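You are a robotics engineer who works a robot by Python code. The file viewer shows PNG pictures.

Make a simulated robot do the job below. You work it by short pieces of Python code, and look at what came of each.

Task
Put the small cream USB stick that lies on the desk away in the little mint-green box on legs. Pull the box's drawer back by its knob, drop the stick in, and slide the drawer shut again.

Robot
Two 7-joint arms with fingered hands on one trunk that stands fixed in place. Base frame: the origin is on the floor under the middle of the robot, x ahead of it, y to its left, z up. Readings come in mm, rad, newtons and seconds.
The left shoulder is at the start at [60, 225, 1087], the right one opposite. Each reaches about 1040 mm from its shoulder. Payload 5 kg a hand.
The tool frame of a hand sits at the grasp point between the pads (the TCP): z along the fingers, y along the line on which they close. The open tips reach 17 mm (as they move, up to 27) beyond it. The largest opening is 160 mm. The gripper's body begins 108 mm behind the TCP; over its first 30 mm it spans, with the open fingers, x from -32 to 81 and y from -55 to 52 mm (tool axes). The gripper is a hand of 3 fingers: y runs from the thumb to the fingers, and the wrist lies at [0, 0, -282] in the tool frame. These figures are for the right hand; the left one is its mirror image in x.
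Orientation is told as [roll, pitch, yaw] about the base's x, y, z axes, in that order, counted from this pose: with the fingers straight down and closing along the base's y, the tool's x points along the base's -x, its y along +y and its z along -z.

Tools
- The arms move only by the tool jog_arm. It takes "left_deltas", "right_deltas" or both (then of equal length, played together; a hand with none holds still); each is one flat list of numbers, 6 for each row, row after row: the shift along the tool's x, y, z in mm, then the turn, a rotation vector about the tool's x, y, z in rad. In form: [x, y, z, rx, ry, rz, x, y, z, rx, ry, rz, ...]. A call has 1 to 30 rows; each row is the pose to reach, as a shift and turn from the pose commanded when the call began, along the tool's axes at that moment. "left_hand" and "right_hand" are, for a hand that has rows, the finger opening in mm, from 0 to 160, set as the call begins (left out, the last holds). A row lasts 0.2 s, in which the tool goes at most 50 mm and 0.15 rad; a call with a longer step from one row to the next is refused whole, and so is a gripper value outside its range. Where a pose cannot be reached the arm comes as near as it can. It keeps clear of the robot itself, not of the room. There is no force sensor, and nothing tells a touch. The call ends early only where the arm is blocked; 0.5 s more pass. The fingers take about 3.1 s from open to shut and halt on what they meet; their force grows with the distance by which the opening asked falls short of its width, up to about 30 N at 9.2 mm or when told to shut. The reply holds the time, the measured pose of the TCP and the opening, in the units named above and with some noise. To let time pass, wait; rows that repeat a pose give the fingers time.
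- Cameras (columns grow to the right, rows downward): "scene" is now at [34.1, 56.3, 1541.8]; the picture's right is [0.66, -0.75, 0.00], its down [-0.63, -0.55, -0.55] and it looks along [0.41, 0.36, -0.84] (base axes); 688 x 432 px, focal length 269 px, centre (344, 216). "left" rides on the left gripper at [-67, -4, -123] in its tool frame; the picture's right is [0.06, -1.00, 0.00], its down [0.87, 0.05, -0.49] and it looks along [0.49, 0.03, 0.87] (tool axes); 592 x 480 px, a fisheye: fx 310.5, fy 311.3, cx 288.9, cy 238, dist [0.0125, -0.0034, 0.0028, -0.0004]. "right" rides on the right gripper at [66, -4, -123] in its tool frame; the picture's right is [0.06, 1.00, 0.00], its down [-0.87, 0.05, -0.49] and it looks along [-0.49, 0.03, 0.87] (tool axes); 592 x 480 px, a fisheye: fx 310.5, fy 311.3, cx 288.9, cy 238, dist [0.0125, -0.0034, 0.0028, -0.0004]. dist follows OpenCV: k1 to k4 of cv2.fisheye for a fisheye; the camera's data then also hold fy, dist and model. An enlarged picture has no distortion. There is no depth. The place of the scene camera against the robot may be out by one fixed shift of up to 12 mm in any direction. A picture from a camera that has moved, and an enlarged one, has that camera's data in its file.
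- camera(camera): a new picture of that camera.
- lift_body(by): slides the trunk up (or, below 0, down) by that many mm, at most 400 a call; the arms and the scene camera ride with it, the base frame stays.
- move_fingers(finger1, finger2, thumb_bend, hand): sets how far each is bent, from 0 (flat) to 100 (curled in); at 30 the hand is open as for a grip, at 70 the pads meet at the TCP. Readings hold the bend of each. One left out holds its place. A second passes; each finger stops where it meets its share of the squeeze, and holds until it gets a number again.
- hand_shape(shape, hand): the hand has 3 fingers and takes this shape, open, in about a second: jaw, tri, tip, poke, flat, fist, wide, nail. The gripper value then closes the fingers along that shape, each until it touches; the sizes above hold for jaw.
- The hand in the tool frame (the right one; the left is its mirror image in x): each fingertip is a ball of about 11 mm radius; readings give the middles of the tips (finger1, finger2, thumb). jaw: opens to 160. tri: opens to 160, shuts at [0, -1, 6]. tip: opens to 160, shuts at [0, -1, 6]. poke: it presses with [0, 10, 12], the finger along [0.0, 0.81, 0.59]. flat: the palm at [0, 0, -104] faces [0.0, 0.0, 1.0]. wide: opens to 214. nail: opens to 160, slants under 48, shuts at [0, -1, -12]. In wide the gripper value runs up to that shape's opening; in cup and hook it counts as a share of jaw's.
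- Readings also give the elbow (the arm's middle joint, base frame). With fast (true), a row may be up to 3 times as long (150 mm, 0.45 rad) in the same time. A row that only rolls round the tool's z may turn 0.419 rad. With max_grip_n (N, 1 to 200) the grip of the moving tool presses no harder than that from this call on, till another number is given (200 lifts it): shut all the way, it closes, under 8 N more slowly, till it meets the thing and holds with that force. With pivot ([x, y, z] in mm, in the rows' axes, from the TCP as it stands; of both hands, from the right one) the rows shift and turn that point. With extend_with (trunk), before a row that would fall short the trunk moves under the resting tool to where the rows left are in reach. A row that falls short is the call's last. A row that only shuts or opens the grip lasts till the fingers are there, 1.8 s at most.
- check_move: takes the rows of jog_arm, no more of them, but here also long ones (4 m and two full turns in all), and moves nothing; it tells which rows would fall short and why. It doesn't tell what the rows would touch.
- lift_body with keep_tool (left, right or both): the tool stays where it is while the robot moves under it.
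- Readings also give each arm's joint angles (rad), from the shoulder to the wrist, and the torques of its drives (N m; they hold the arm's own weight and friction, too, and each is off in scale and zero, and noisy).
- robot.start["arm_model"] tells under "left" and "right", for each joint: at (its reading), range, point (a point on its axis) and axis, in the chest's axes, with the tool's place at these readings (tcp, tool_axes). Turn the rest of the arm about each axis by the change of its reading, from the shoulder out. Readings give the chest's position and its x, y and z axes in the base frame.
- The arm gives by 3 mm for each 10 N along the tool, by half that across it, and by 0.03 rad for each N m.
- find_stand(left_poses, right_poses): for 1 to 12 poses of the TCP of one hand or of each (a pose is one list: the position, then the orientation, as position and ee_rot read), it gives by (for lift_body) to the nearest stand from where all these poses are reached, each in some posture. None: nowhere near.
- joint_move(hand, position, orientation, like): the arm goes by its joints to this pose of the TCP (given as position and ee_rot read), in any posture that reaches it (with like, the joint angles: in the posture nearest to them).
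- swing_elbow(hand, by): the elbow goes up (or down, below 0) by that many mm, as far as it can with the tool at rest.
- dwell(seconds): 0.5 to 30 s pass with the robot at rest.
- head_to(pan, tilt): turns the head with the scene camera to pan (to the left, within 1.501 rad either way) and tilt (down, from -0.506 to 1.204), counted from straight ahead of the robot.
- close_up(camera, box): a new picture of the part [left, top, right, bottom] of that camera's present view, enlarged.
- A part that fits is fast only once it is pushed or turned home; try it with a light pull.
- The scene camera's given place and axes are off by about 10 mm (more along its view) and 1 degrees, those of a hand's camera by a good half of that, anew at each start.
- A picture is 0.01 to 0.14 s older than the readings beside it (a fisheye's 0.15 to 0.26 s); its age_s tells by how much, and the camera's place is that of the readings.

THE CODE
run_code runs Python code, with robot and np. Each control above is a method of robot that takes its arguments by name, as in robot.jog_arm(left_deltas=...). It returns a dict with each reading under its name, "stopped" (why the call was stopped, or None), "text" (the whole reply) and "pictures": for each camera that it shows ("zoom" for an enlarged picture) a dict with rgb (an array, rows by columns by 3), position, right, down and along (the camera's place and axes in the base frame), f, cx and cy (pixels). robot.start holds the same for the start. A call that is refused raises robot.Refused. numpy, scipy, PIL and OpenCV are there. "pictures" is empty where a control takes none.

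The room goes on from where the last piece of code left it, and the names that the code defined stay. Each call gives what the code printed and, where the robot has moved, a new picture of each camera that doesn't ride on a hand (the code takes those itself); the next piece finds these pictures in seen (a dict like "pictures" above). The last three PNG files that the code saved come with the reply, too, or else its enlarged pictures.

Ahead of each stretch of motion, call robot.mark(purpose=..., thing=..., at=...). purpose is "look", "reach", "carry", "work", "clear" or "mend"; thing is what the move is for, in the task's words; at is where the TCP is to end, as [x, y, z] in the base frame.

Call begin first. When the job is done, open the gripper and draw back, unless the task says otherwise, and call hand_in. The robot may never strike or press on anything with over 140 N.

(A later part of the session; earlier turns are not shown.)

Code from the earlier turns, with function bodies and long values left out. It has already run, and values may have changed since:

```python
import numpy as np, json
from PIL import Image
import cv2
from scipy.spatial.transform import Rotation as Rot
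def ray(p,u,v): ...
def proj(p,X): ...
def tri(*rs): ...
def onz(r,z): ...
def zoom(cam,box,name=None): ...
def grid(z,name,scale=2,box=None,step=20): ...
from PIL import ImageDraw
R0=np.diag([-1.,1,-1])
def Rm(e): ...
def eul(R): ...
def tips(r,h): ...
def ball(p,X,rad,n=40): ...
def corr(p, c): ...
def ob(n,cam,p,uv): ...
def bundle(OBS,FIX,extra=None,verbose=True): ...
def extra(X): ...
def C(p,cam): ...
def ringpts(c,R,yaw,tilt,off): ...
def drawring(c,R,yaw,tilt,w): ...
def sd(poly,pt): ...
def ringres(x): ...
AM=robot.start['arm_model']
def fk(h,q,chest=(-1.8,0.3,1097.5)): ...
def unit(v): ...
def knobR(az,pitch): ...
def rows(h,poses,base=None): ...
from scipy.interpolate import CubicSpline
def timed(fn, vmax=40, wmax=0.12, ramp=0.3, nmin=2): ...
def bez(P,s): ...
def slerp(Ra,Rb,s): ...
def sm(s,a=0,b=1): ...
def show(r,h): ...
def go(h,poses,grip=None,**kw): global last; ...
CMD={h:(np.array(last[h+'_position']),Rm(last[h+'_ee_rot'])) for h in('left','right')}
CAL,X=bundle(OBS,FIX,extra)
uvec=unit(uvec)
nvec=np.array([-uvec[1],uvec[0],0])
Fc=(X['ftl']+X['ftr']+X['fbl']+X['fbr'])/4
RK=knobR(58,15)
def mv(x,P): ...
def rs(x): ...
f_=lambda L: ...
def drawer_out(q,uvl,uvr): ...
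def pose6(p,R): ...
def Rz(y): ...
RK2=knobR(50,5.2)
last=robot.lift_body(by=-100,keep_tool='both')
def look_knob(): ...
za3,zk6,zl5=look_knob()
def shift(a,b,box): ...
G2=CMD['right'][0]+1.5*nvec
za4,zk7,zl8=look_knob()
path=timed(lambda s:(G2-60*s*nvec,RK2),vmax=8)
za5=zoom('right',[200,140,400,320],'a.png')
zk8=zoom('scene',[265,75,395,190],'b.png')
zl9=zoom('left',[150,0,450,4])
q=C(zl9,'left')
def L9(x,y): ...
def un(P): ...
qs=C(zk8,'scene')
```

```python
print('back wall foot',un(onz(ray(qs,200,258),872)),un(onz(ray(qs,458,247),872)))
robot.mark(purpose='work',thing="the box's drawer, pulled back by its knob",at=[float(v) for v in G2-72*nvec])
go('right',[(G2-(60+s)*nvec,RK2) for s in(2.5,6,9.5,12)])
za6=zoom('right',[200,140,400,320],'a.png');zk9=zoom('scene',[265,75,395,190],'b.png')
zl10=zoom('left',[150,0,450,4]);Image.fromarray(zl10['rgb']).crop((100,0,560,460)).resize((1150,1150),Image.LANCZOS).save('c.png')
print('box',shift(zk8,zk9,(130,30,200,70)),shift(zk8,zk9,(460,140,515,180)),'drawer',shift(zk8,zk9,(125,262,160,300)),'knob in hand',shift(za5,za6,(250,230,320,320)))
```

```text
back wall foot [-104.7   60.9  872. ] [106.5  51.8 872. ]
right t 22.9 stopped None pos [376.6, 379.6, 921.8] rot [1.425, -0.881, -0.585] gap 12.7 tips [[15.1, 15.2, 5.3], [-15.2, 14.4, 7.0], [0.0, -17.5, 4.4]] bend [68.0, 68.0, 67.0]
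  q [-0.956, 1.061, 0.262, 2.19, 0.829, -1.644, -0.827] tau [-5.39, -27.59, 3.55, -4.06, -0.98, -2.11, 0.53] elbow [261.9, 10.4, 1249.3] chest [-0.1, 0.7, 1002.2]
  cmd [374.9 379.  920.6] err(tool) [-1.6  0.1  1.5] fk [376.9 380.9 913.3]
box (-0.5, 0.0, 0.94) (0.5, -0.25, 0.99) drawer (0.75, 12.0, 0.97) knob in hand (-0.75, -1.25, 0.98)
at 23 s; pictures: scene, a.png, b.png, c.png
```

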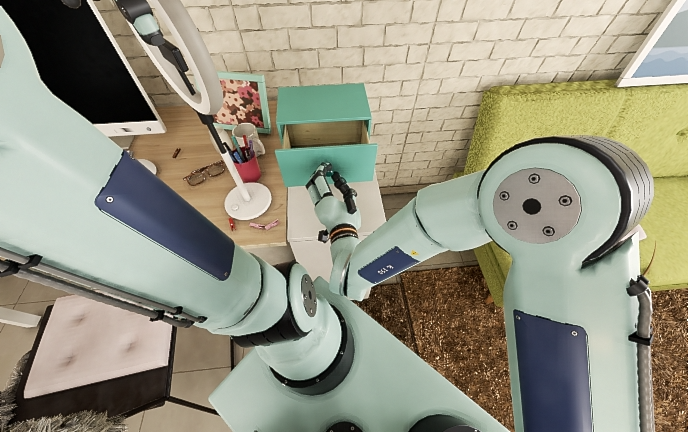

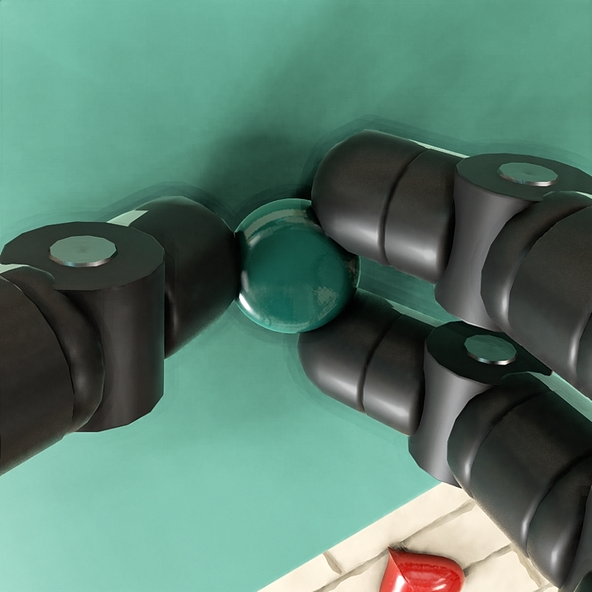

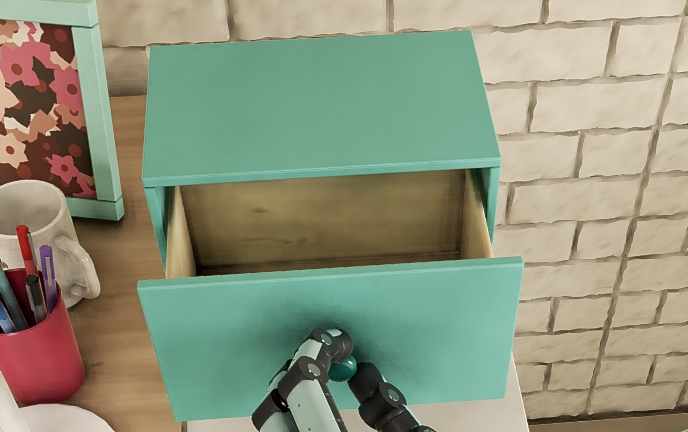

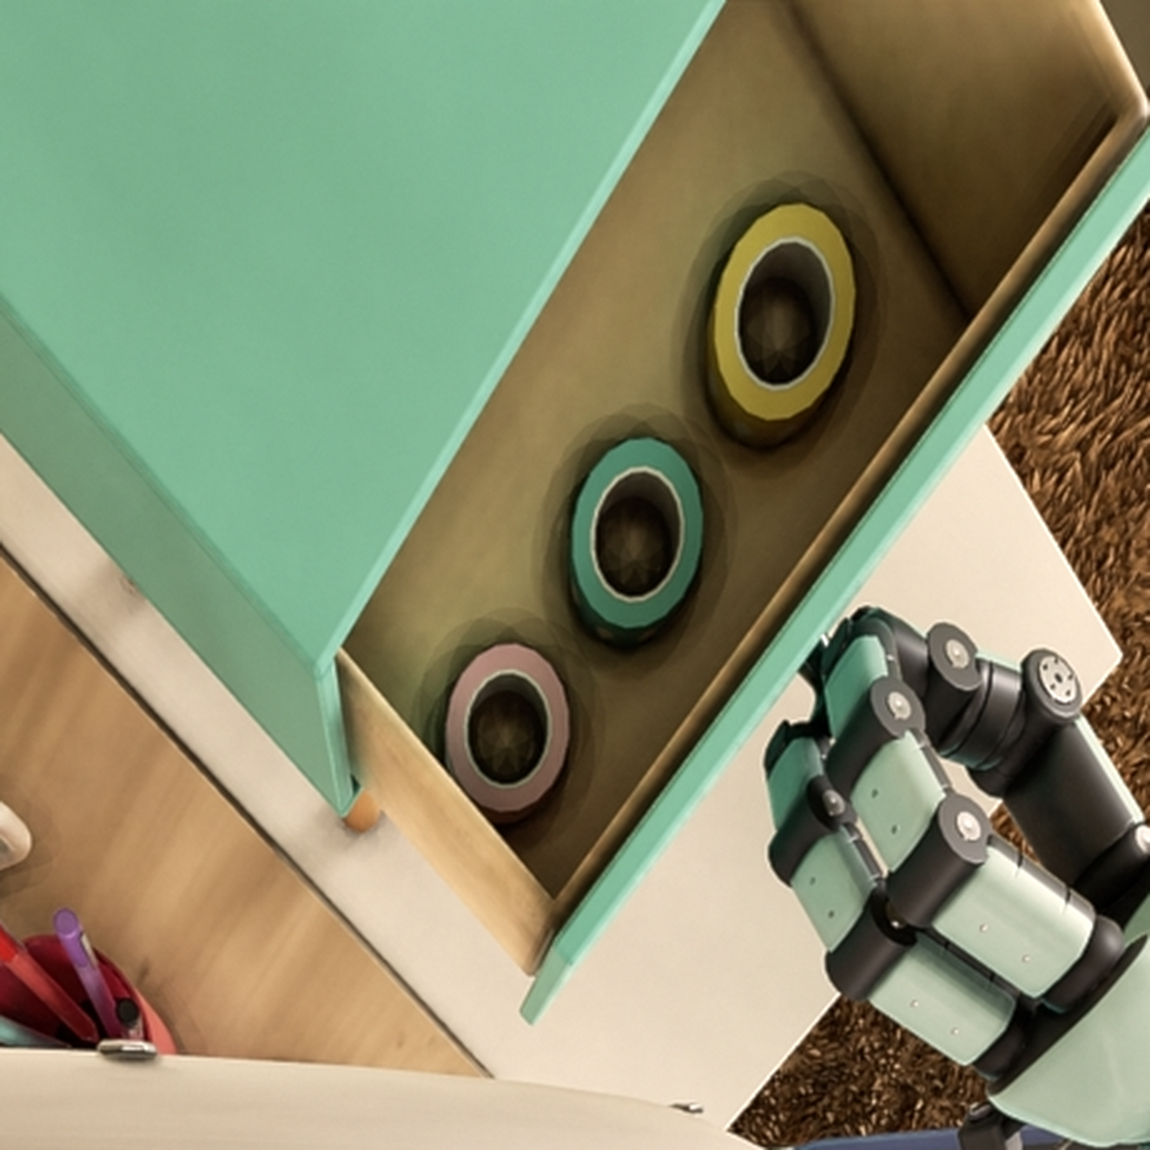

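```python
def ik_path(h,q,poses,chest):
    q=np.array(q,float);out=[];off=np.array([0,0,10.])
    lo,hi=np.array(AM[h]['range']).T
    for p,R in poses:
        for it in range(25):
            P,Rr,_=fk(h,q,chest);e=np.r_[(p-off-P)/300,Rot.from_matrix(R@Rr.T).as_rotvec()]
            if np.linalg.norm(e)<1e-3:break
            J=np.zeros((6,7))
            for j in range(7):
                dq=q.copy();dq[j]+=1e-4;P2,R2,_=fk(h,dq,chest);J[:,j]=np.r_[(P2-P)/300,Rot.from_matrix(R2@Rr.T).as_rotvec()]/1e-4
            st=J.T@np.linalg.solve(J@J.T+1e-4*np.eye(6),e);st*=min(1,0.15/np.abs(st).max());q=np.clip(q+st,lo,hi)
        out.append((q.copy(),fk(h,q,chest)[2]))
    return out
RC=np.array([238,618,1215.]);RP=np.array(ringpts(RC,137,-0.05,0,0))
LAMP=np.vstack([RP,[[238,622,z] for z in range(750,1220,20)]])
def segd(a,b,P):
    t=np.clip((P-a)@(b-a)/((b-a)@(b-a)),0,1);return np.linalg.norm(a+t[:,None]*(b-a)-P,axis=1).min()
def lampclear(p,R,J):
    # surface-to-surface estimates: hand, camera, forearm, upper arm
    return np.round([segd(p,p-300*R[:,2],LAMP)-62-16,segd(p+R@[-67,0,-115],p+R@[-60,0,-160],LAMP)-22-16,segd(J[3],J[5],LAMP)-55-16,segd(J[1],J[3],LAMP)-65-16])
CMD['left']=(np.array([166.7,545.9,1300.3]),Rm([0,-0.003,0.001]))
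U=(X['usb_end']+X['usb_plug'])/2;ud=unit(X['usb_plug']-X['usb_end']);print(U,np.degrees(np.arctan2(ud[1],ud[0])))
RU=Rz(-41.3);preU=np.array([U[0]-3*ud[0],U[1]-3*ud[1],830])
p0,Ra=CMD['left']
path1=timed(lambda s:(bez([p0,[50,585,1300],[60,800,1090],preU],s),slerp(Ra,RU,sm(s,0.1,0.85))),vmax=42)
print(len(path1),robot.check_move(left_deltas=rows('left',path1))['text'])
o1=ik_path('left',last['left_joint angles'],path1,last['chest position'])
for (p,R),(q_,J) in list(zip(path1,o1))[::2]: print(p,'elbow',J[3],'clear',lampclear(p,R,J),np.round(q_,2).tolist())
D=Fc-38*nvec+28*uvec
def carry(p0,R0_,pend,Rend):
    pts_=np.array([p0,[62,770,880],[70,590,1000],[150,415,1065],[290,385,1075],pend],float)
    L=np.r_[0,np.cumsum(np.linalg.norm(np.diff(pts_,axis=0),axis=1))];cs=CubicSpline(L/L[-1],pts_,bc_type='natural')
    return lambda s:(cs(s),slerp(R0_,Rend,sm(s,0.05,0.9)))
RD=Rz(-135)
path2=timed(carry(np.array([preU[0],preU[1],780]),RU,[D[0],D[1],1040],RD),vmax=42,ramp=0.2)
o2=ik_path('left',o1[-1][0],path2,last['chest position'])
print(len(path2))
for (p,R),(q_,J) in list(zip(path2,o2))[::2]+[(path2[-1],o2[-1])]: print(p,'elbow',J[3],'clear',lampclear(p,R,J),np.round(q_,2).tolist())
print(robot.check_move(left_deltas=rows('left',path1[3::4]+path2[::2]+[path2[-1],(np.array([D[0],D[1],912]),RD)]))['text'])
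```

```text
[ 74.3 822.1 745.1] -41.29798731891078
21 every row is in reach
left fingertips at the last pose, as now bent (base frame): [[143.0, 881.0, 813.0], [121.0, 901.0, 813.0], [11.0, 754.0, 815.0]]
[ 161.7  547.7 1300.2] elbow [  -6.7  297.6 1382.7] clear [ -5.  38. 160. 219.] [0.79, -0.33, -0.01, 1.18, -1.45, 2.73, -0.55]
[ 139.5  559.5 1295.7] elbow [ -12.2  296.  1382. ] clear [ 18.  36. 164. 222.] [0.78, -0.34, -0.08, 1.18, -1.42, 2.7, -0.59]
[ 105.2  595.6 1269.4] elbow [ -20.5  305.1 1378.6] clear [ 54.  36. 158. 221.] [0.72, -0.34, -0.25, 1.22, -1.3, 2.52, -0.61]
[  81.8  646.3 1218.2] elbow [ -20.6  326.1 1373.7] clear [ 80.  55. 138. 213.] [0.63, -0.3, -0.48, 1.28, -1.11, 2.26, -0.7]
[  70.6  693.8 1158.2] elbow [  -5.4  351.8 1368.9] clear [ 93.  79. 121. 195.] [0.55, -0.23, -0.7, 1.34, -0.91, 2.01, -0.83]
[  65.9  735.7 1093.2] elbow [  31.4  381.8 1362.2] clear [100.  96. 111. 159.] [0.51, -0.1, -0.93, 1.38, -0.67, 1.77, -1.0]
[  65.2  771.  1024.3] elbow [  91.   419.7 1343.6] clear [102.  88.  79.  92.] [0.58, 0.1, -1.08, 1.42, -0.35, 1.58, -1.23]
[ 66.9 798.8 952.1] elbow [ 132.   460.4 1311.3] clear [105.  99.  37.  30.] [0.74, 0.28, -1.06, 1.44, -0.1, 1.44, -1.36]
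[ 69.6 816.1 885. ] elbow [ 153.2  492.8 1278.7] clear [108. 122.   8.  -2.] [0.84, 0.4, -1.0, 1.47, 0.07, 1.32, -1.39]
[ 71.4 822.6 844.6] elbow [ 162.2  509.7 1258.7] clear [112. 143.   1.  -9.] [0.88, 0.47, -0.97, 1.48, 0.16, 1.25, -1.41]
[ 72.1 824.1 830. ] elbow [ 164.9  515.3 1251.5] clear [115. 152.   1.  -9.] [0.9, 0.49, -0.96, 1.49, 0.19, 1.22, -1.41]
27
[ 71.5 821.8 785.2] elbow [ 171.1  529.1 1232.6] clear [124. 156.   5.  -8.] [0.93, 0.55, -0.92, 1.53, 0.28, 1.13, -1.42]
[ 68.4 808.6 813.9] elbow [ 165.1  511.7 1255.5] clear [115. 148.  -1. -11.] [0.88, 0.48, -0.96, 1.57, 0.22, 1.15, -1.41]
[ 62.6 775.4 872.6] elbow [ 142.   467.6 1303.4] clear [106. 119.  25.  17.] [0.74, 0.31, -1.04, 1.65, 0.06, 1.18, -1.38]
[ 59.8 719.9 929.6] elbow [  59.5  399.4 1355.4] clear [105. 104. 102. 129.] [0.45, -0.0, -1.12, 1.78, -0.33, 1.19, -1.21]
[ 62.8 651.9 971.7] elbow [ -52.6  337.2 1362.3] clear [ 99. 105. 110. 223.] [0.45, -0.34, -0.83, 1.93, -0.76, 1.33, -1.07]
[  71.4  581.  1003.7] elbow [-108.4  284.4 1353.3] clear [ 87. 107. 105. 257.] [0.5, -0.55, -0.58, 2.07, -0.91, 1.49, -1.15]
[  86.3  513.5 1029.7] elbow [-145.   246.  1338.3] clear [ 68. 109.  75. 272.] [0.52, -0.69, -0.38, 2.17, -0.97, 1.64, -1.28]
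[ 113.5  453.1 1051.4] elbow [-165.3  232.5 1326. ] clear [ 43. 118.  62. 275.] [0.48, -0.76, -0.19, 2.23, -0.96, 1.76, -1.38]
[ 164.   406.6 1068.2] elbow [-156.8  253.8 1330.5] clear [ 22. 121.  57. 272.] [0.4, -0.72, -0.02, 2.22, -0.9, 1.8, -1.41]
[ 240.4  385.9 1076. ] elbow [-103.5  295.9 1353.4] clear [ 18. 109.  60. 253.] [0.32, -0.54, 0.08, 2.15, -0.84, 1.74, -1.39]
[ 320.1  387.9 1071.9] elbow [ -29.7  330.1 1370.5] clear [ 51. 108.  70. 215.] [0.29, -0.33, 0.12, 2.03, -0.81, 1.67, -1.39]
[ 394.3  404.3 1057.2] elbow [  45.   354.8 1373.2] clear [102. 132.  62. 165.] [0.29, -0.14, 0.12, 1.89, -0.81, 1.6, -1.37]
[ 441.   419.2 1044.5] elbow [  92.8  368.4 1367.2] clear [141. 159.  54. 126.] [0.3, -0.01, 0.11, 1.78, -0.82, 1.58, -1.36]
[ 456.5  424.5 1040. ] elbow [ 108.7  372.6 1363.8] clear [154. 170.  51. 113.] [0.3, 0.03, 0.11, 1.74, -0.82, 1.57, -1.36]
[ 456.5  424.5 1040. ] elbow [ 108.7  372.6 1363.8] clear [154. 170.  51. 113.] [0.3, 0.03, 0.11, 1.74, -0.82, 1.57, -1.36]
every row is in reach
left fingertips at the last pose, as now bent (base frame): [[510.0, 348.0, 895.0], [531.0, 369.0, 895.0], [391.0, 488.0, 896.0]]
at 23 s; pictures: scene
```

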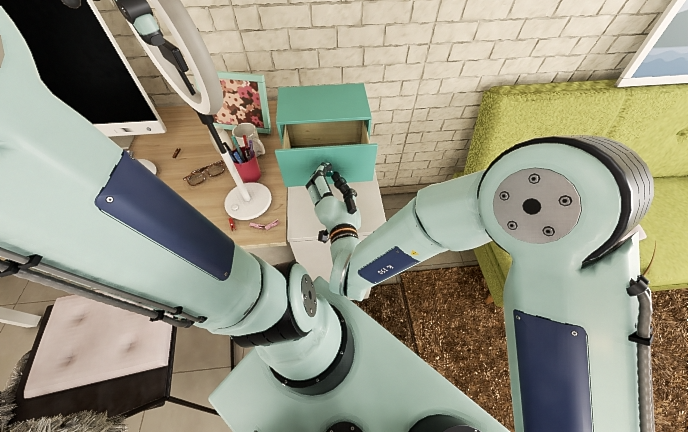

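```python
RK0=knobR(70,20);p0=np.array([529.2,51.6,1212.4]);pre=np.array([422.2,390.1,937.9]);d=RK0[:,2]
pth=timed(lambda s:(bez([p0,p0+(pre-p0)*0.3+[-25,-20,0],pre-100*d,pre],s),slerp(R0,RK0,sm(s,-0.15,0.95))),vmax=20,wmax=0.06)
o=ik_path('right',[-0.787,0.606,-0.152,1.168,-0.819,1.939,-1.531],pth,[0,0,1097.5])
print(np.round(o[-1][0],2).tolist(),o[-1][1][3],' real [-0.639,1.077,0.269,2.047,0.058,-0.934,-0.848] [351.7,-60.3,1312.6]')
o=ik_path('right',[-0.639,1.077,0.269,2.047,0.058,-0.934,-0.848],[(np.array([447.6,452.7,921.6]),RK)],[0,0,1097.5])
print(np.round(o[-1][0],2).tolist(),o[-1][1][3],' real [-0.852,1.236,0.183,1.847,0.4,-1.133,-0.99] [315.9,24.4,1278]')
o=ik_path('left',[0.627,-0.438,-0.12,1.569,-1.079,2.187,-0.037],[(np.array([166.7,545.9,1300.3+k*9.5]),R0) for k in range(11)],[0,0,1097.5])
print(np.round(o[-1][0],2).tolist(),o[-1][1][3]-[0,0,95],' real [0.791,-0.326,0.012,1.171,-1.464,2.752,-0.555] [-2,299,1378]')
# self-motion family at the stick
def family(h,q,p,R,chest,n=14,step=0.12):
    out=[]
    for sg in(-1,1):
        qq=np.array(q);prev=None
        for k in range(n):
            P,Rr,_=fk(h,qq,chest);J=np.zeros((6,7))
            for j in range(7):
                dq=qq.copy();dq[j]+=1e-4;P2,R2,_=fk(h,dq,chest);J[:,j]=np.r_[(P2-P)/300,Rot.from_matrix(R2@Rr.T).as_rotvec()]/1e-4
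            v=np.linalg.svd(J)[2][-1]
            if prev is None: v=v*np.sign(v[2])*sg
            else: v=v*np.sign(v@prev)
            prev=v;qq,JJ=ik_path(h,qq+step*v,[(p,R)],chest)[0];out.append((sg*(k+1),qq,JJ))
    return sorted(out,key=lambda t:t[0])
gp=np.array([72,824,750.])
q1=ik_path('left',o1[-1][0],[(gp,RU)],last['chest position'])[0][0]
for k,qq,J in family('left',q1,gp,RU,last['chest position'])[8::2]: print(k,np.round(qq,2).tolist(),J[3],lampclear(gp,RU,J))
print('now');
for k,qq,J in family('left',last['left_joint angles'],CMD['left'][0],CMD['left'][1],last['chest position'],n=8)[::2]: print(k,np.round(qq,2).tolist(),J[3])
```

```text
[-0.63, 1.08, 0.27, 2.05, 0.06, -0.93, -0.85] [ 353.7  -65.3 1312.6]  real [-0.639,1.077,0.269,2.047,0.058,-0.934,-0.848] [351.7,-60.3,1312.6]
[-0.85, 1.24, 0.18, 1.85, 0.4, -1.13, -0.99] [ 312.6   23.7 1279.4]  real [-0.852,1.236,0.183,1.847,0.4,-1.133,-0.99] [315.9,24.4,1278]
[0.78, -0.33, 0.01, 1.18, -1.46, 2.74, -0.54] [  -4.8  298.4 1383. ]  real [0.791,-0.326,0.012,1.171,-1.464,2.752,-0.555] [-2,299,1378]
-6 [0.8, 0.83, -1.31, 1.53, 0.65, 1.32, -1.74] [ 244.4  543.9 1156.6] [135. 158. -35. -72.]
-4 [0.84, 0.74, -1.17, 1.53, 0.55, 1.22, -1.64] [ 221.9  543.1 1180. ] [135. 158. -20. -50.]
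-2 [0.9, 0.67, -1.03, 1.53, 0.45, 1.14, -1.54] [ 198.4  542.7 1198.6] [135. 158.  -3. -29.]
1 [1.01, 0.58, -0.81, 1.53, 0.29, 1.04, -1.39] [ 164.1  542.4 1218.2] [135. 158.  20.   1.]
3 [1.11, 0.53, -0.65, 1.53, 0.18, 1.0, -1.29] [ 142.5  542.4 1226.9] [135. 158.  36.  20.]
5 [1.21, 0.5, -0.49, 1.53, 0.07, 0.97, -1.2] [ 122.1  542.5 1233. ] [135. 158.  53.  38.]
7 [1.31, 0.48, -0.33, 1.53, -0.03, 0.95, -1.11] [ 102.7  542.7 1236.9] [135. 158.  70.  54.]
9 [1.43, 0.47, -0.17, 1.53, -0.14, 0.94, -1.03] [  84.   542.9 1239.1] [135. 158.  86.  70.]
11 [1.54, 0.46, -0.01, 1.53, -0.25, 0.93, -0.95] [  65.8  543.3 1239.8] [135. 158.  99.  86.]
13 [1.66, 0.46, 0.15, 1.53, -0.36, 0.94, -0.87] [  47.6  543.7 1239. ] [135. 158. 109. 100.]
now
-8 [0.47, -0.33, -0.12, 1.18, -1.67, 2.86, -0.53] [ -26.9  323.1 1373.1]
-6 [0.47, -0.33, -0.12, 1.18, -1.67, 2.86, -0.53] [ -26.9  323.1 1373.1]
-4 [0.47, -0.33, -0.12, 1.18, -1.67, 2.86, -0.53] [ -26.9  323.1 1373.1]
-2 [0.6, -0.33, -0.07, 1.18, -1.57, 2.8, -0.52] [ -18.7  312.6 1377.4]
1 [0.88, -0.33, 0.05, 1.18, -1.4, 2.71, -0.55] [   2.   291.7 1385.1]
3 [1.07, -0.33, 0.13, 1.18, -1.3, 2.67, -0.59] [  18.7  278.9 1389.1]
5 [1.27, -0.35, 0.2, 1.18, -1.2, 2.64, -0.65] [  37.7  267.4 1392. ]
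7 [1.47, -0.36, 0.27, 1.18, -1.12, 2.63, -0.73] [  59.3  257.5 1393.5]
at 23 s; pictures: none, as the robot has not moved
```

```python
def fkJ(h,q,chest):
    m=AM[h];R=np.eye(3);t=np.zeros(3);P=[];A=[]
    for a,p,q0,qi in zip(AX[h],PT[h],m['at'],q):
        P.append(R@p+t);A.append(R@a)
        Ri=cv2.Rodrigues(a*(qi-q0))[0];t=t+R@(p-Ri@p);R=R@Ri
    c=np.array(chest)+[0,0,10.];tcp=R@np.array(m['tcp'])+t
    A=np.array(A);P=np.array(P)
    return tcp+c,R@np.array(m['tool_axes']).T,P+c,np.vstack([np.cross(A,tcp-P).T/300,A.T])
AX={h:[unit(a) for a in AM[h]['axis']] for h in AM};PT={h:np.array(AM[h]['point'],float) for h in AM}
def ik_path(h,q,poses,chest):
    q=np.array(q,float);out=[];lo,hi=np.array(AM[h]['range']).T
    for p,R in poses:
        for it in range(40):
            P,Rr,JJ,J=fkJ(h,q,chest);e=np.r_[(p-P)/300,cv2.Rodrigues(R@Rr.T)[0].ravel()]
            if np.linalg.norm(e)<2e-3:break
            st=J.T@np.linalg.solve(J@J.T+1e-4*np.eye(6),e);st*=min(1,0.06/np.abs(st).max());q=np.clip(q+st,lo,hi)
        out.append((q.copy(),JJ))
    return out
ch=last['chest position'];qL=last['left_joint angles'];p0,Ra=CMD['left']
def route(c1,c2,ya,yb,lean=(0,0),yawx=0):
    def fn(s):
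        b=np.sin(np.pi*s)**2
        R=Rot.from_rotvec([lean[0]*b,lean[1]*b,0]).as_matrix()@Rot.from_euler('z',yawx*b).as_matrix()@slerp(Ra,RU,sm(s,ya,yb))
        return bez([p0,c1,c2,preU],s),R
    return fn
def evalroute(fn,n=20):
    ps=[fn(s) for s in np.linspace(0.05,1,n)]+[(gp,RU)]
    o=ik_path('left',qL,ps,ch);cl=np.array([lampclear(p,R,J) for (p,R),(q_,J) in zip(ps,o)])
    return o[-1][1][3],cl[3:].min(0),o[-1][0]
for nm,a in {'base':([50,585,1300],[60,800,1090],.1,.85),'yaw late':([50,585,1300],[60,800,1090],.6,1),'yaw early':([50,585,1300],[60,800,1090],0,.4),
 'down first':([50,520,1250],[50,680,900],.1,.85),'down first late':([50,520,1250],[50,680,900],.6,1),'out first':([50,700,1350],[60,860,1150],.1,.85),'left':([-50,585,1300],[-50,800,1090],.1,.85),
 'left down':([-30,520,1200],[0,700,950],.1,.85),
 'lean x+':([50,585,1300],[60,800,1090],.1,.85,(.4,0)),'lean x-':([50,585,1300],[60,800,1090],.1,.85,(-.3,0)),'lean y+':([50,585,1300],[60,800,1090],.1,.85,(0,.3)),'lean y-':([50,585,1300],[60,800,1090],.1,.85,(0,-.3)),
 'yaw+':([50,585,1300],[60,800,1090],.6,1,(0,0),.6),'yaw-':([50,585,1300],[60,800,1090],.0,.5,(0,0),-.6)}.items():
    e,c,q_=evalroute(route(*a));print(nm,e,c,np.round(q_,2).tolist())
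```

```text
base [ 169.7  542.4 1225.5] [48. 35.  5. -5.] [0.99, 0.59, -0.85, 1.53, 0.32, 1.06, -1.41]
yaw late [ 149.8  542.4 1234.3] [48. 35. 23. 13.] [1.07, 0.55, -0.71, 1.53, 0.22, 1.01, -1.32]
yaw early [ 172.9  542.4 1223.9] [48. 41.  2. -8.] [0.98, 0.6, -0.87, 1.53, 0.33, 1.06, -1.43]
down first [ -77.9  548.7 1199.5] [ 47.  23.  99. 182.] [-0.92, -0.69, -2.05, 1.53, -1.15, 1.18, -0.45]
down first late [ -71.2  548.3 1204.6] [ 47.  23.  99. 161.] [-0.93, -0.67, -2.09, 1.53, -1.11, 1.15, -0.47]
out first [ 115.7  542.5 1244.5] [50. 51. 53. 43.] [1.24, 0.49, -0.44, 1.53, 0.04, 0.96, -1.17]
left [ -77.5  548.7 1199.8] [ 97.  78. 124. 182.] [-0.92, -0.69, -2.05, 1.53, -1.15, 1.18, -0.45]
left down [ -98.3  550.  1181.2] [ 83.  56. 124. 194.] [-0.87, -0.76, -1.93, 1.53, -1.29, 1.26, -0.42]
lean x+ [ -93.8  549.7 1185.6] [ 47.  36. 102. 191.] [-0.88, -0.75, -1.95, 1.53, -1.26, 1.24, -0.42]
lean x- [ 123.6  542.5 1242.6] [48. 34. 46. 36.] [1.2, 0.5, -0.51, 1.53, 0.08, 0.97, -1.21]
lean y+ [ 129.6  542.4 1241. ] [33. 18. 41. 31.] [1.17, 0.51, -0.55, 1.53, 0.11, 0.98, -1.23]
lean y- [ -73.1  548.4 1203.2] [ 54.  49. 120. 179.] [-0.93, -0.68, -2.08, 1.53, -1.12, 1.16, -0.46]
yaw+ [ 134.9  542.4 1239.4] [48. 35. 36. 26.] [1.14, 0.52, -0.59, 1.53, 0.14, 0.99, -1.26]
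yaw- [ 193.3  542.6 1212. ] [ 48.  44. -14. -24.] [0.91, 0.65, -1.0, 1.53, 0.43, 1.12, -1.52]
at 23 s; pictures: none, as the robot has not moved
```

```python
def carry(p0,R0_,pend,Rend,mid,ya=0.05,yb=0.9):
    pts_=np.array([p0]+mid+[pend],float)
    L=np.r_[0,np.cumsum(np.linalg.norm(np.diff(pts_,axis=0),axis=1))];cs=CubicSpline(L/L[-1],pts_,bc_type='natural')
    return lambda s:(cs(s),slerp(R0_,Rend,sm(s,ya,yb)))
for c1,c2 in(([0,560,1270],[20,750,1010]),([10,560,1270],[35,750,1010]),([25,560,1270],[45,750,1010])):
    print(c1,c2,evalroute(route(c1,c2,.1,.85)))
path1=timed(route([0,560,1270],[20,750,1010],.1,.85),vmax=42)
o1=ik_path('left',qL,path1+[(gp,RU)],ch)
for (p,R),(q_,J) in list(zip(path1,o1))[::2]: print(p,'elbow',J[3],'clear',lampclear(p,R,J),np.round(q_,2).tolist())
print('max dq',np.abs(np.diff([o[0] for o in o1],axis=0)).max(0).round(2).tolist())
for mid in([[62,770,880],[60,590,990],[140,405,1050],[290,370,1070]],):
  path2=timed(carry(np.array([preU[0],preU[1],780]),RU,[D[0],D[1],1040],RD,mid),vmax=42,ramp=0.2)+[(np.array([D[0],D[1],z]),RD) for z in(1000,960,912)]
  o2=ik_path('left',o1[-1][0],path2,ch)
  for (p,R),(q_,J) in list(zip(path2,o2))[::2]+[(path2[-1],o2[-1])]: print(p,'elbow',J[3],'clear',lampclear(p,R,J),np.round(q_,2).tolist())
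  print('max dq',np.abs(np.diff([o[0] for o in o2],axis=0)).max(0).round(2).tolist())
print(robot.check_move(left_deltas=rows('left',path1[1::2]+[(gp,RU)]+path2[1::2]+[path2[-1]]))['text'])
```

```text
[0, 560, 1270] [20, 750, 1010] (array([ -74.6,  548.5, 1202. ]), array([ 70.,  48., 122., 180.]), array([-0.9, -0.7, -2.1,  1.5, -1.1,  1.2, -0.5]))
[10, 560, 1270] [35, 750, 1010] (array([ -70. ,  548.2, 1205.5]), array([ 65.,  43., 119., 172.]), array([-0.9, -0.7, -2.1,  1.5, -1.1,  1.1, -0.5]))
[25, 560, 1270] [45, 750, 1010] (array([ -65.9,  548. , 1208.4]), array([ 58.,  37., 115., 161.]), array([-0.9, -0.7, -2.1,  1.5, -1.1,  1.1, -0.5]))
[ 161.4  546.4 1299.3] elbow [  -8.3  296.6 1392.6] clear [ -5.  37. 168. 220.] [0.78, -0.34, -0.01, 1.19, -1.44, 2.73, -0.54]
[ 137.   550.7 1291.8] elbow [ -21.5  288.8 1391.4] clear [ 20.  36. 173. 228.] [0.76, -0.37, -0.07, 1.23, -1.4, 2.67, -0.54]
[  92.4  569.9 1261.9] elbow [ -46.3  282.2 1386.4] clear [ 65.  46. 172. 238.] [0.7, -0.43, -0.23, 1.33, -1.29, 2.49, -0.51]
[  56.8  607.3 1205.7] elbow [ -67.   292.1 1378.5] clear [103.  79. 156. 242.] [0.6, -0.45, -0.43, 1.45, -1.16, 2.23, -0.54]
[  40.   649.3 1141.8] elbow [ -72.8  316.  1371.4] clear [122. 105. 142. 237.] [0.47, -0.42, -0.65, 1.53, -1.05, 1.98, -0.62]
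[  34.9  691.2 1075.9] elbow [ -61.7  349.1 1365.6] clear [129. 111. 137. 222.] [0.32, -0.36, -0.9, 1.58, -0.93, 1.74, -0.73]
[  37.7  731.8 1009. ] elbow [ -30.2  389.4 1358.8] clear [128. 114. 135. 193.] [0.07, -0.25, -1.28, 1.6, -0.76, 1.51, -0.85]
[ 46.6 770.1 941.3] elbow [ -44.5  442.  1325.3] clear [121. 114. 128. 184.] [-0.45, -0.32, -1.73, 1.58, -0.82, 1.39, -0.79]
[ 59.  801.7 879.9] elbow [ -61.9  489.4 1281. ] clear [114. 127. 122. 184.] [-0.71, -0.47, -1.9, 1.54, -0.96, 1.34, -0.66]
[ 68.3 818.5 843.2] elbow [ -64.5  514.8 1253.4] clear [114. 144. 123. 181.] [-0.82, -0.54, -1.97, 1.5, -1.03, 1.31, -0.6]
[ 72.1 824.1 830. ] elbow [ -64.4  523.4 1243.3] clear [115. 152. 124. 180.] [-0.86, -0.57, -2.0, 1.49, -1.05, 1.3, -0.58]
max dq [0.28, 0.11, 0.29, 0.06, 0.09, 0.14, 0.12]
[ 71.5 821.8 785.4] elbow [ -71.3  535.9 1223. ] clear [124. 156. 133. 183.] [-0.89, -0.63, -2.03, 1.53, -1.09, 1.22, -0.51]
[ 68.6 808.6 814.5] elbow [ -70.5  518.  1246.6] clear [114. 148. 125. 185.] [-0.82, -0.57, -1.98, 1.57, -1.04, 1.23, -0.54]
[ 62.6 774.6 873.9] elbow [ -61.9  472.7 1296. ] clear [106. 118. 113. 187.] [-0.61, -0.43, -1.83, 1.65, -0.92, 1.26, -0.65]
[ 57.1 716.2 929.6] elbow [ -44.   403.9 1347.9] clear [108. 106. 121. 196.] [-0.1, -0.29, -1.41, 1.79, -0.76, 1.27, -0.88]
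[ 56.2 644.9 968.4] elbow [-100.9  342.7 1352.3] clear [105. 111. 117. 239.] [0.25, -0.46, -0.91, 1.96, -0.94, 1.4, -0.95]
[ 62.5 570.  996.9] elbow [-148.1  290.4 1340.9] clear [ 95. 116. 110. 263.] [0.37, -0.64, -0.63, 2.11, -1.04, 1.55, -1.07]
[  78.   499.7 1019.4] elbow [-179.3  255.5 1324.8] clear [ 76. 120.  84. 271.] [0.39, -0.77, -0.41, 2.22, -1.06, 1.69, -1.19]
[ 108.1  437.9 1038.5] elbow [-193.7  249.3 1314.2] clear [ 52. 132.  73. 273.] [0.35, -0.82, -0.21, 2.29, -1.02, 1.8, -1.28]
[ 163.3  390.8 1056. ] elbow [-174.1  279.1 1325.6] clear [ 35. 134.  69. 269.] [0.26, -0.74, -0.04, 2.28, -0.93, 1.82, -1.29]
[ 240.5  370.1 1068.1] elbow [-111.2  318.7 1354.6] clear [ 33. 124.  75. 248.] [0.18, -0.54, 0.05, 2.19, -0.86, 1.75, -1.28]
[ 321.4  374.5 1068.3] elbow [ -31.9  344.8 1375.6] clear [ 62. 121.  79. 211.] [0.15, -0.33, 0.05, 2.05, -0.84, 1.67, -1.31]
[ 395.4  397.4 1055.8] elbow [  44.5  360.4 1381.2] clear [106. 137.  68. 164.] [0.16, -0.14, 0.02, 1.9, -0.83, 1.6, -1.33]
[ 441.3  417.4 1044.1] elbow [  92.8  368.8 1377. ] clear [142. 161.  59. 129.] [0.18, -0.01, -0.0, 1.78, -0.82, 1.58, -1.35]
[ 456.5  424.5 1040. ] elbow [ 108.9  371.5 1374.2] clear [154. 170.  57. 117.] [0.18, 0.03, -0.01, 1.74, -0.82, 1.57, -1.36]
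[456.5 424.5 960. ] elbow [ 127.9  377.4 1368.9] clear [154. 179.  40. 100.] [0.22, 0.08, -0.04, 1.9, -0.74, 1.3, -1.25]
[456.5 424.5 912. ] elbow [ 146.4  382.7 1362.7] clear [154. 191.  32.  84.] [0.25, 0.13, -0.06, 1.97, -0.71, 1.14, -1.18]
max dq [0.31, 0.11, 0.3, 0.08, 0.09, 0.16, 0.12]
every row is in reach
left fingertips at the last pose, as now bent (base frame): [[510.0, 348.0, 895.0], [531.0, 369.0, 895.0], [391.0, 488.0, 896.0]]
at 23 s; pictures: scene
```

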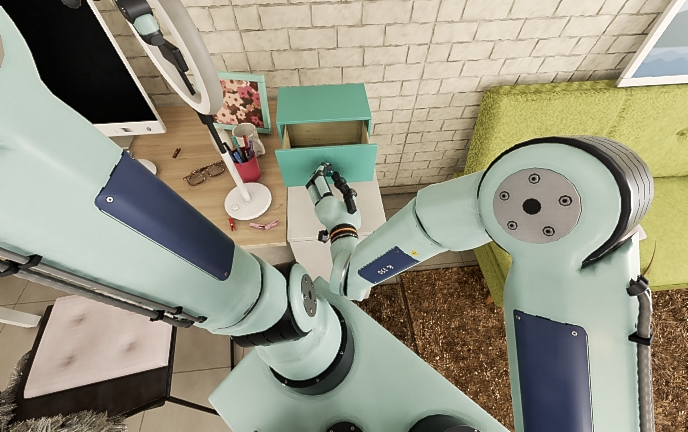

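```python
robot.mark(purpose='reach',thing='the cream USB stick',at=[float(preU[0]),float(preU[1]),750.])
last=robot.hand_shape(shape='nail',hand='left');show(last,'left')
mid=np.array([45.,790,900])
path1=timed(lambda s:(bez([p0,[-15,560,1275],[-5,725,1040],mid],s),slerp(Ra,RU,sm(s,.1,.95))),vmax=42,ramp=0.25)
o1=ik_path('left',last['left_joint angles'],path1,ch)
print(len(path1),'pred elbow',o1[-1][1][3],np.array([lampclear(p,R,J) for (p,R),(q_,J) in zip(path1,o1)])[2:].min(0),np.abs(np.diff([o[0] for o in o1],axis=0)).max(0).round(2).tolist())
assert o1[-1][1][3][0]<-30
go('left',path1,grip=31);show(last,'right')
PL1=robot.camera(camera='left')['pictures']['left'];Image.fromarray(PL1['rgb']).resize((1184,960),Image.LANCZOS).save('a.png')
```

```text
left t 23.8 stopped None pos [166.7, 545.2, 1300.6] rot [-0.002, -0.003, 0.001] gap 159.6 tips [[-14.7, 91.5, 5.5], [14.4, 90.9, 5.8], [0.1, -92.3, 6.1]] bend [30.0, 30.0, 30.0]
  q [0.791, -0.326, 0.012, 1.171, -1.464, 2.751, -0.553] tau [-0.79, -8.69, 2.51, -7.47, 0.08, -0.08, -0.12] elbow [-2.0, 299.1, 1378.3] chest [-0.1, 0.7, 1002.2]
  cmd [ 166.7  545.9 1300.3] err(tool) [-0.  -0.7 -0.3] fk [ 166.4  545.6 1291.7]
18 pred elbow [ -75.8  473.4 1289.2] [ 32.  40. 132. 195.] [0.21, 0.05, 0.2, 0.06, 0.06, 0.13, 0.05]
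left t 27.8 stopped None pos [44.7, 789.1, 899.7] rot [-0.005, -0.003, -0.721] gap 30.8 tips [[-15.1, 26.2, -12.2], [15.1, 26.0, -12.2], [-0.5, -27.0, -13.2]] bend [67.0, 67.0, 53.0]
  q [-0.578, -0.457, -1.775, 1.553, -0.984, 1.395, -0.698] tau [1.53, 16.22, 6.78, -7.33, 0.18, -0.12, -0.08] elbow [-75.2, 472.7, 1276.8] chest [0.7, 0.2, 997.4]
  cmd [ 45. 790. 900.] err(tool) [-0.4 -0.9  0.3] fk [ 45.2 788.3 888.2]
right t 27.8 stopped None pos [376.2, 379.7, 922.0] rot [1.425, -0.881, -0.585] gap 12.8 tips [[15.1, 15.2, 5.3], [-14.6, 15.2, 6.0], [0.0, -17.5, 4.4]] bend [68.0, 68.0, 67.0]
  q [-0.958, 1.054, 0.264, 2.192, 0.831, -1.639, -0.831] tau [-5.59, -27.34, 3.7, -5.47, -1.21, -2.11, 0.5] elbow [262.2, 7.7, 1249.1] chest [0.7, 0.2, 997.4]
  cmd [374.9 379.  920.6] err(tool) [-1.5  0.5  1.3] fk [376.7 380.5 911.5]
at 28 s; pictures: scene, a.png
```

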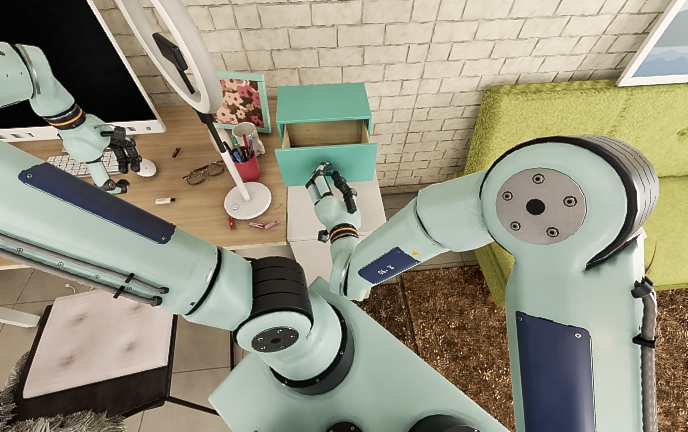

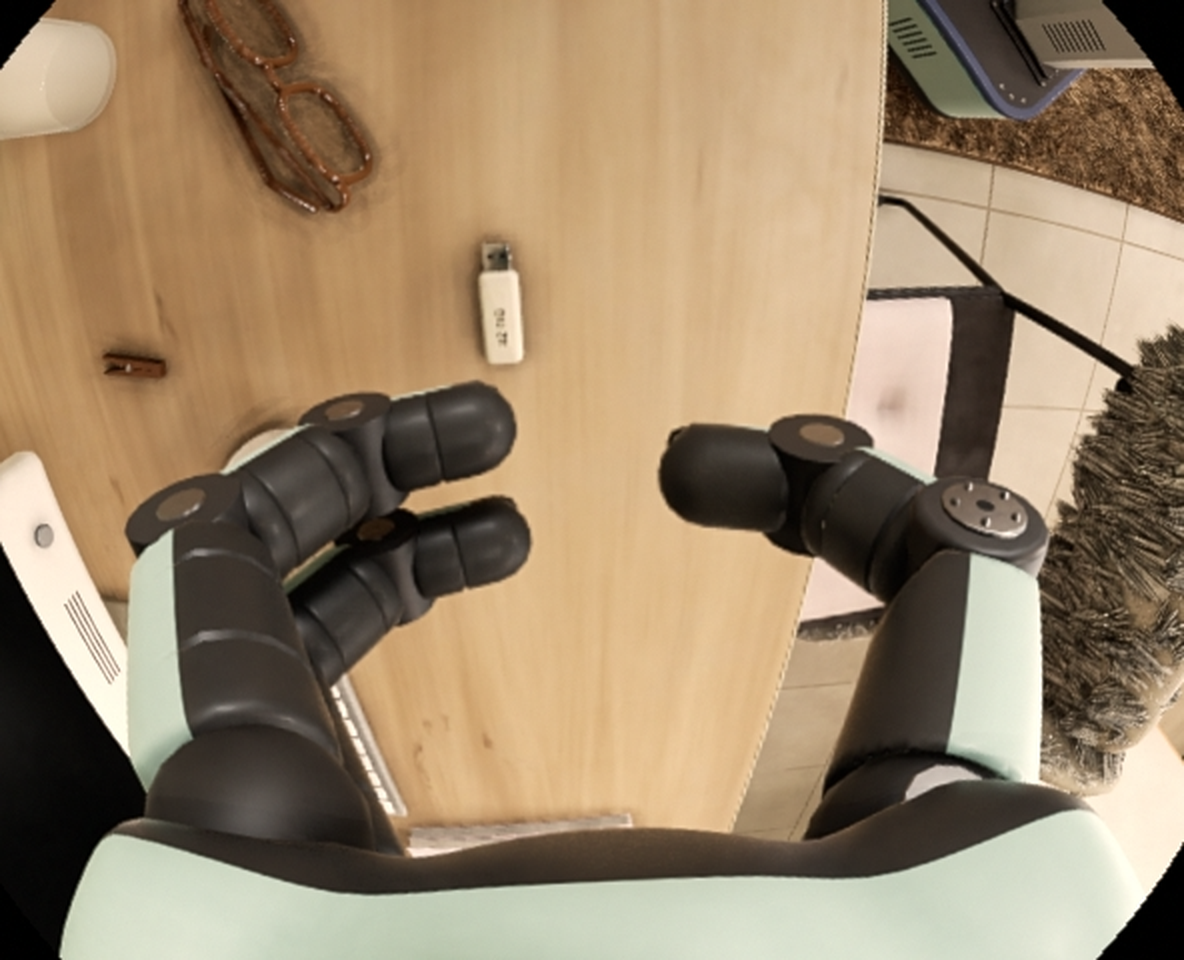

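```python
zu1=zoom('left',[205,105,295,195],'a.png')
zf1=zoom('left',[200,170,400,310]);q=C(zf1,'left')
im=Image.fromarray(zf1['rgb']).resize((1184,1184),Image.LANCZOS);d_=ImageDraw.Draw(im)
TL=tips(last,'left')
for T in TL: d_.line([tuple(2*np.array(x)) for x in ball(q,T,11)],fill='red')
im.save('b.png');print([proj(q,T)*2 for T in TL]);print({k:proj(C(zu1,'left'),X[k]) for k in('usb_end','usb_plug')})
zs4=zoom('scene',[90,145,220,215]);q=C(zs4,'scene')
im=Image.fromarray(zs4['rgb']).resize((1376,864),Image.LANCZOS);d_=ImageDraw.Draw(im)
for T in TL: d_.line([tuple(2*np.array(x)) for x in ball(q,T,11)],fill='red')
im.save('c.png');print([proj(q,T)*2 for T in TL]);print({k:2*proj(q,X[k]) for k in('usb_end','usb_plug')})
```

```text
[array([222.2, 474. ]), array([280.7, 796.7]), array([923.7, 604.4])]
{'usb_end': array([318.1, 547.7]), 'usb_plug': array([265.5, 171.3])}
[array([482.2, 302.3]), array([353.9, 317.1]), array([356.2, 468.3])]
{'usb_end': array([700.7, 662.2]), 'usb_plug': array([906.6, 637.8])}
at 28 s; pictures: a.png, b.png, c.png
```

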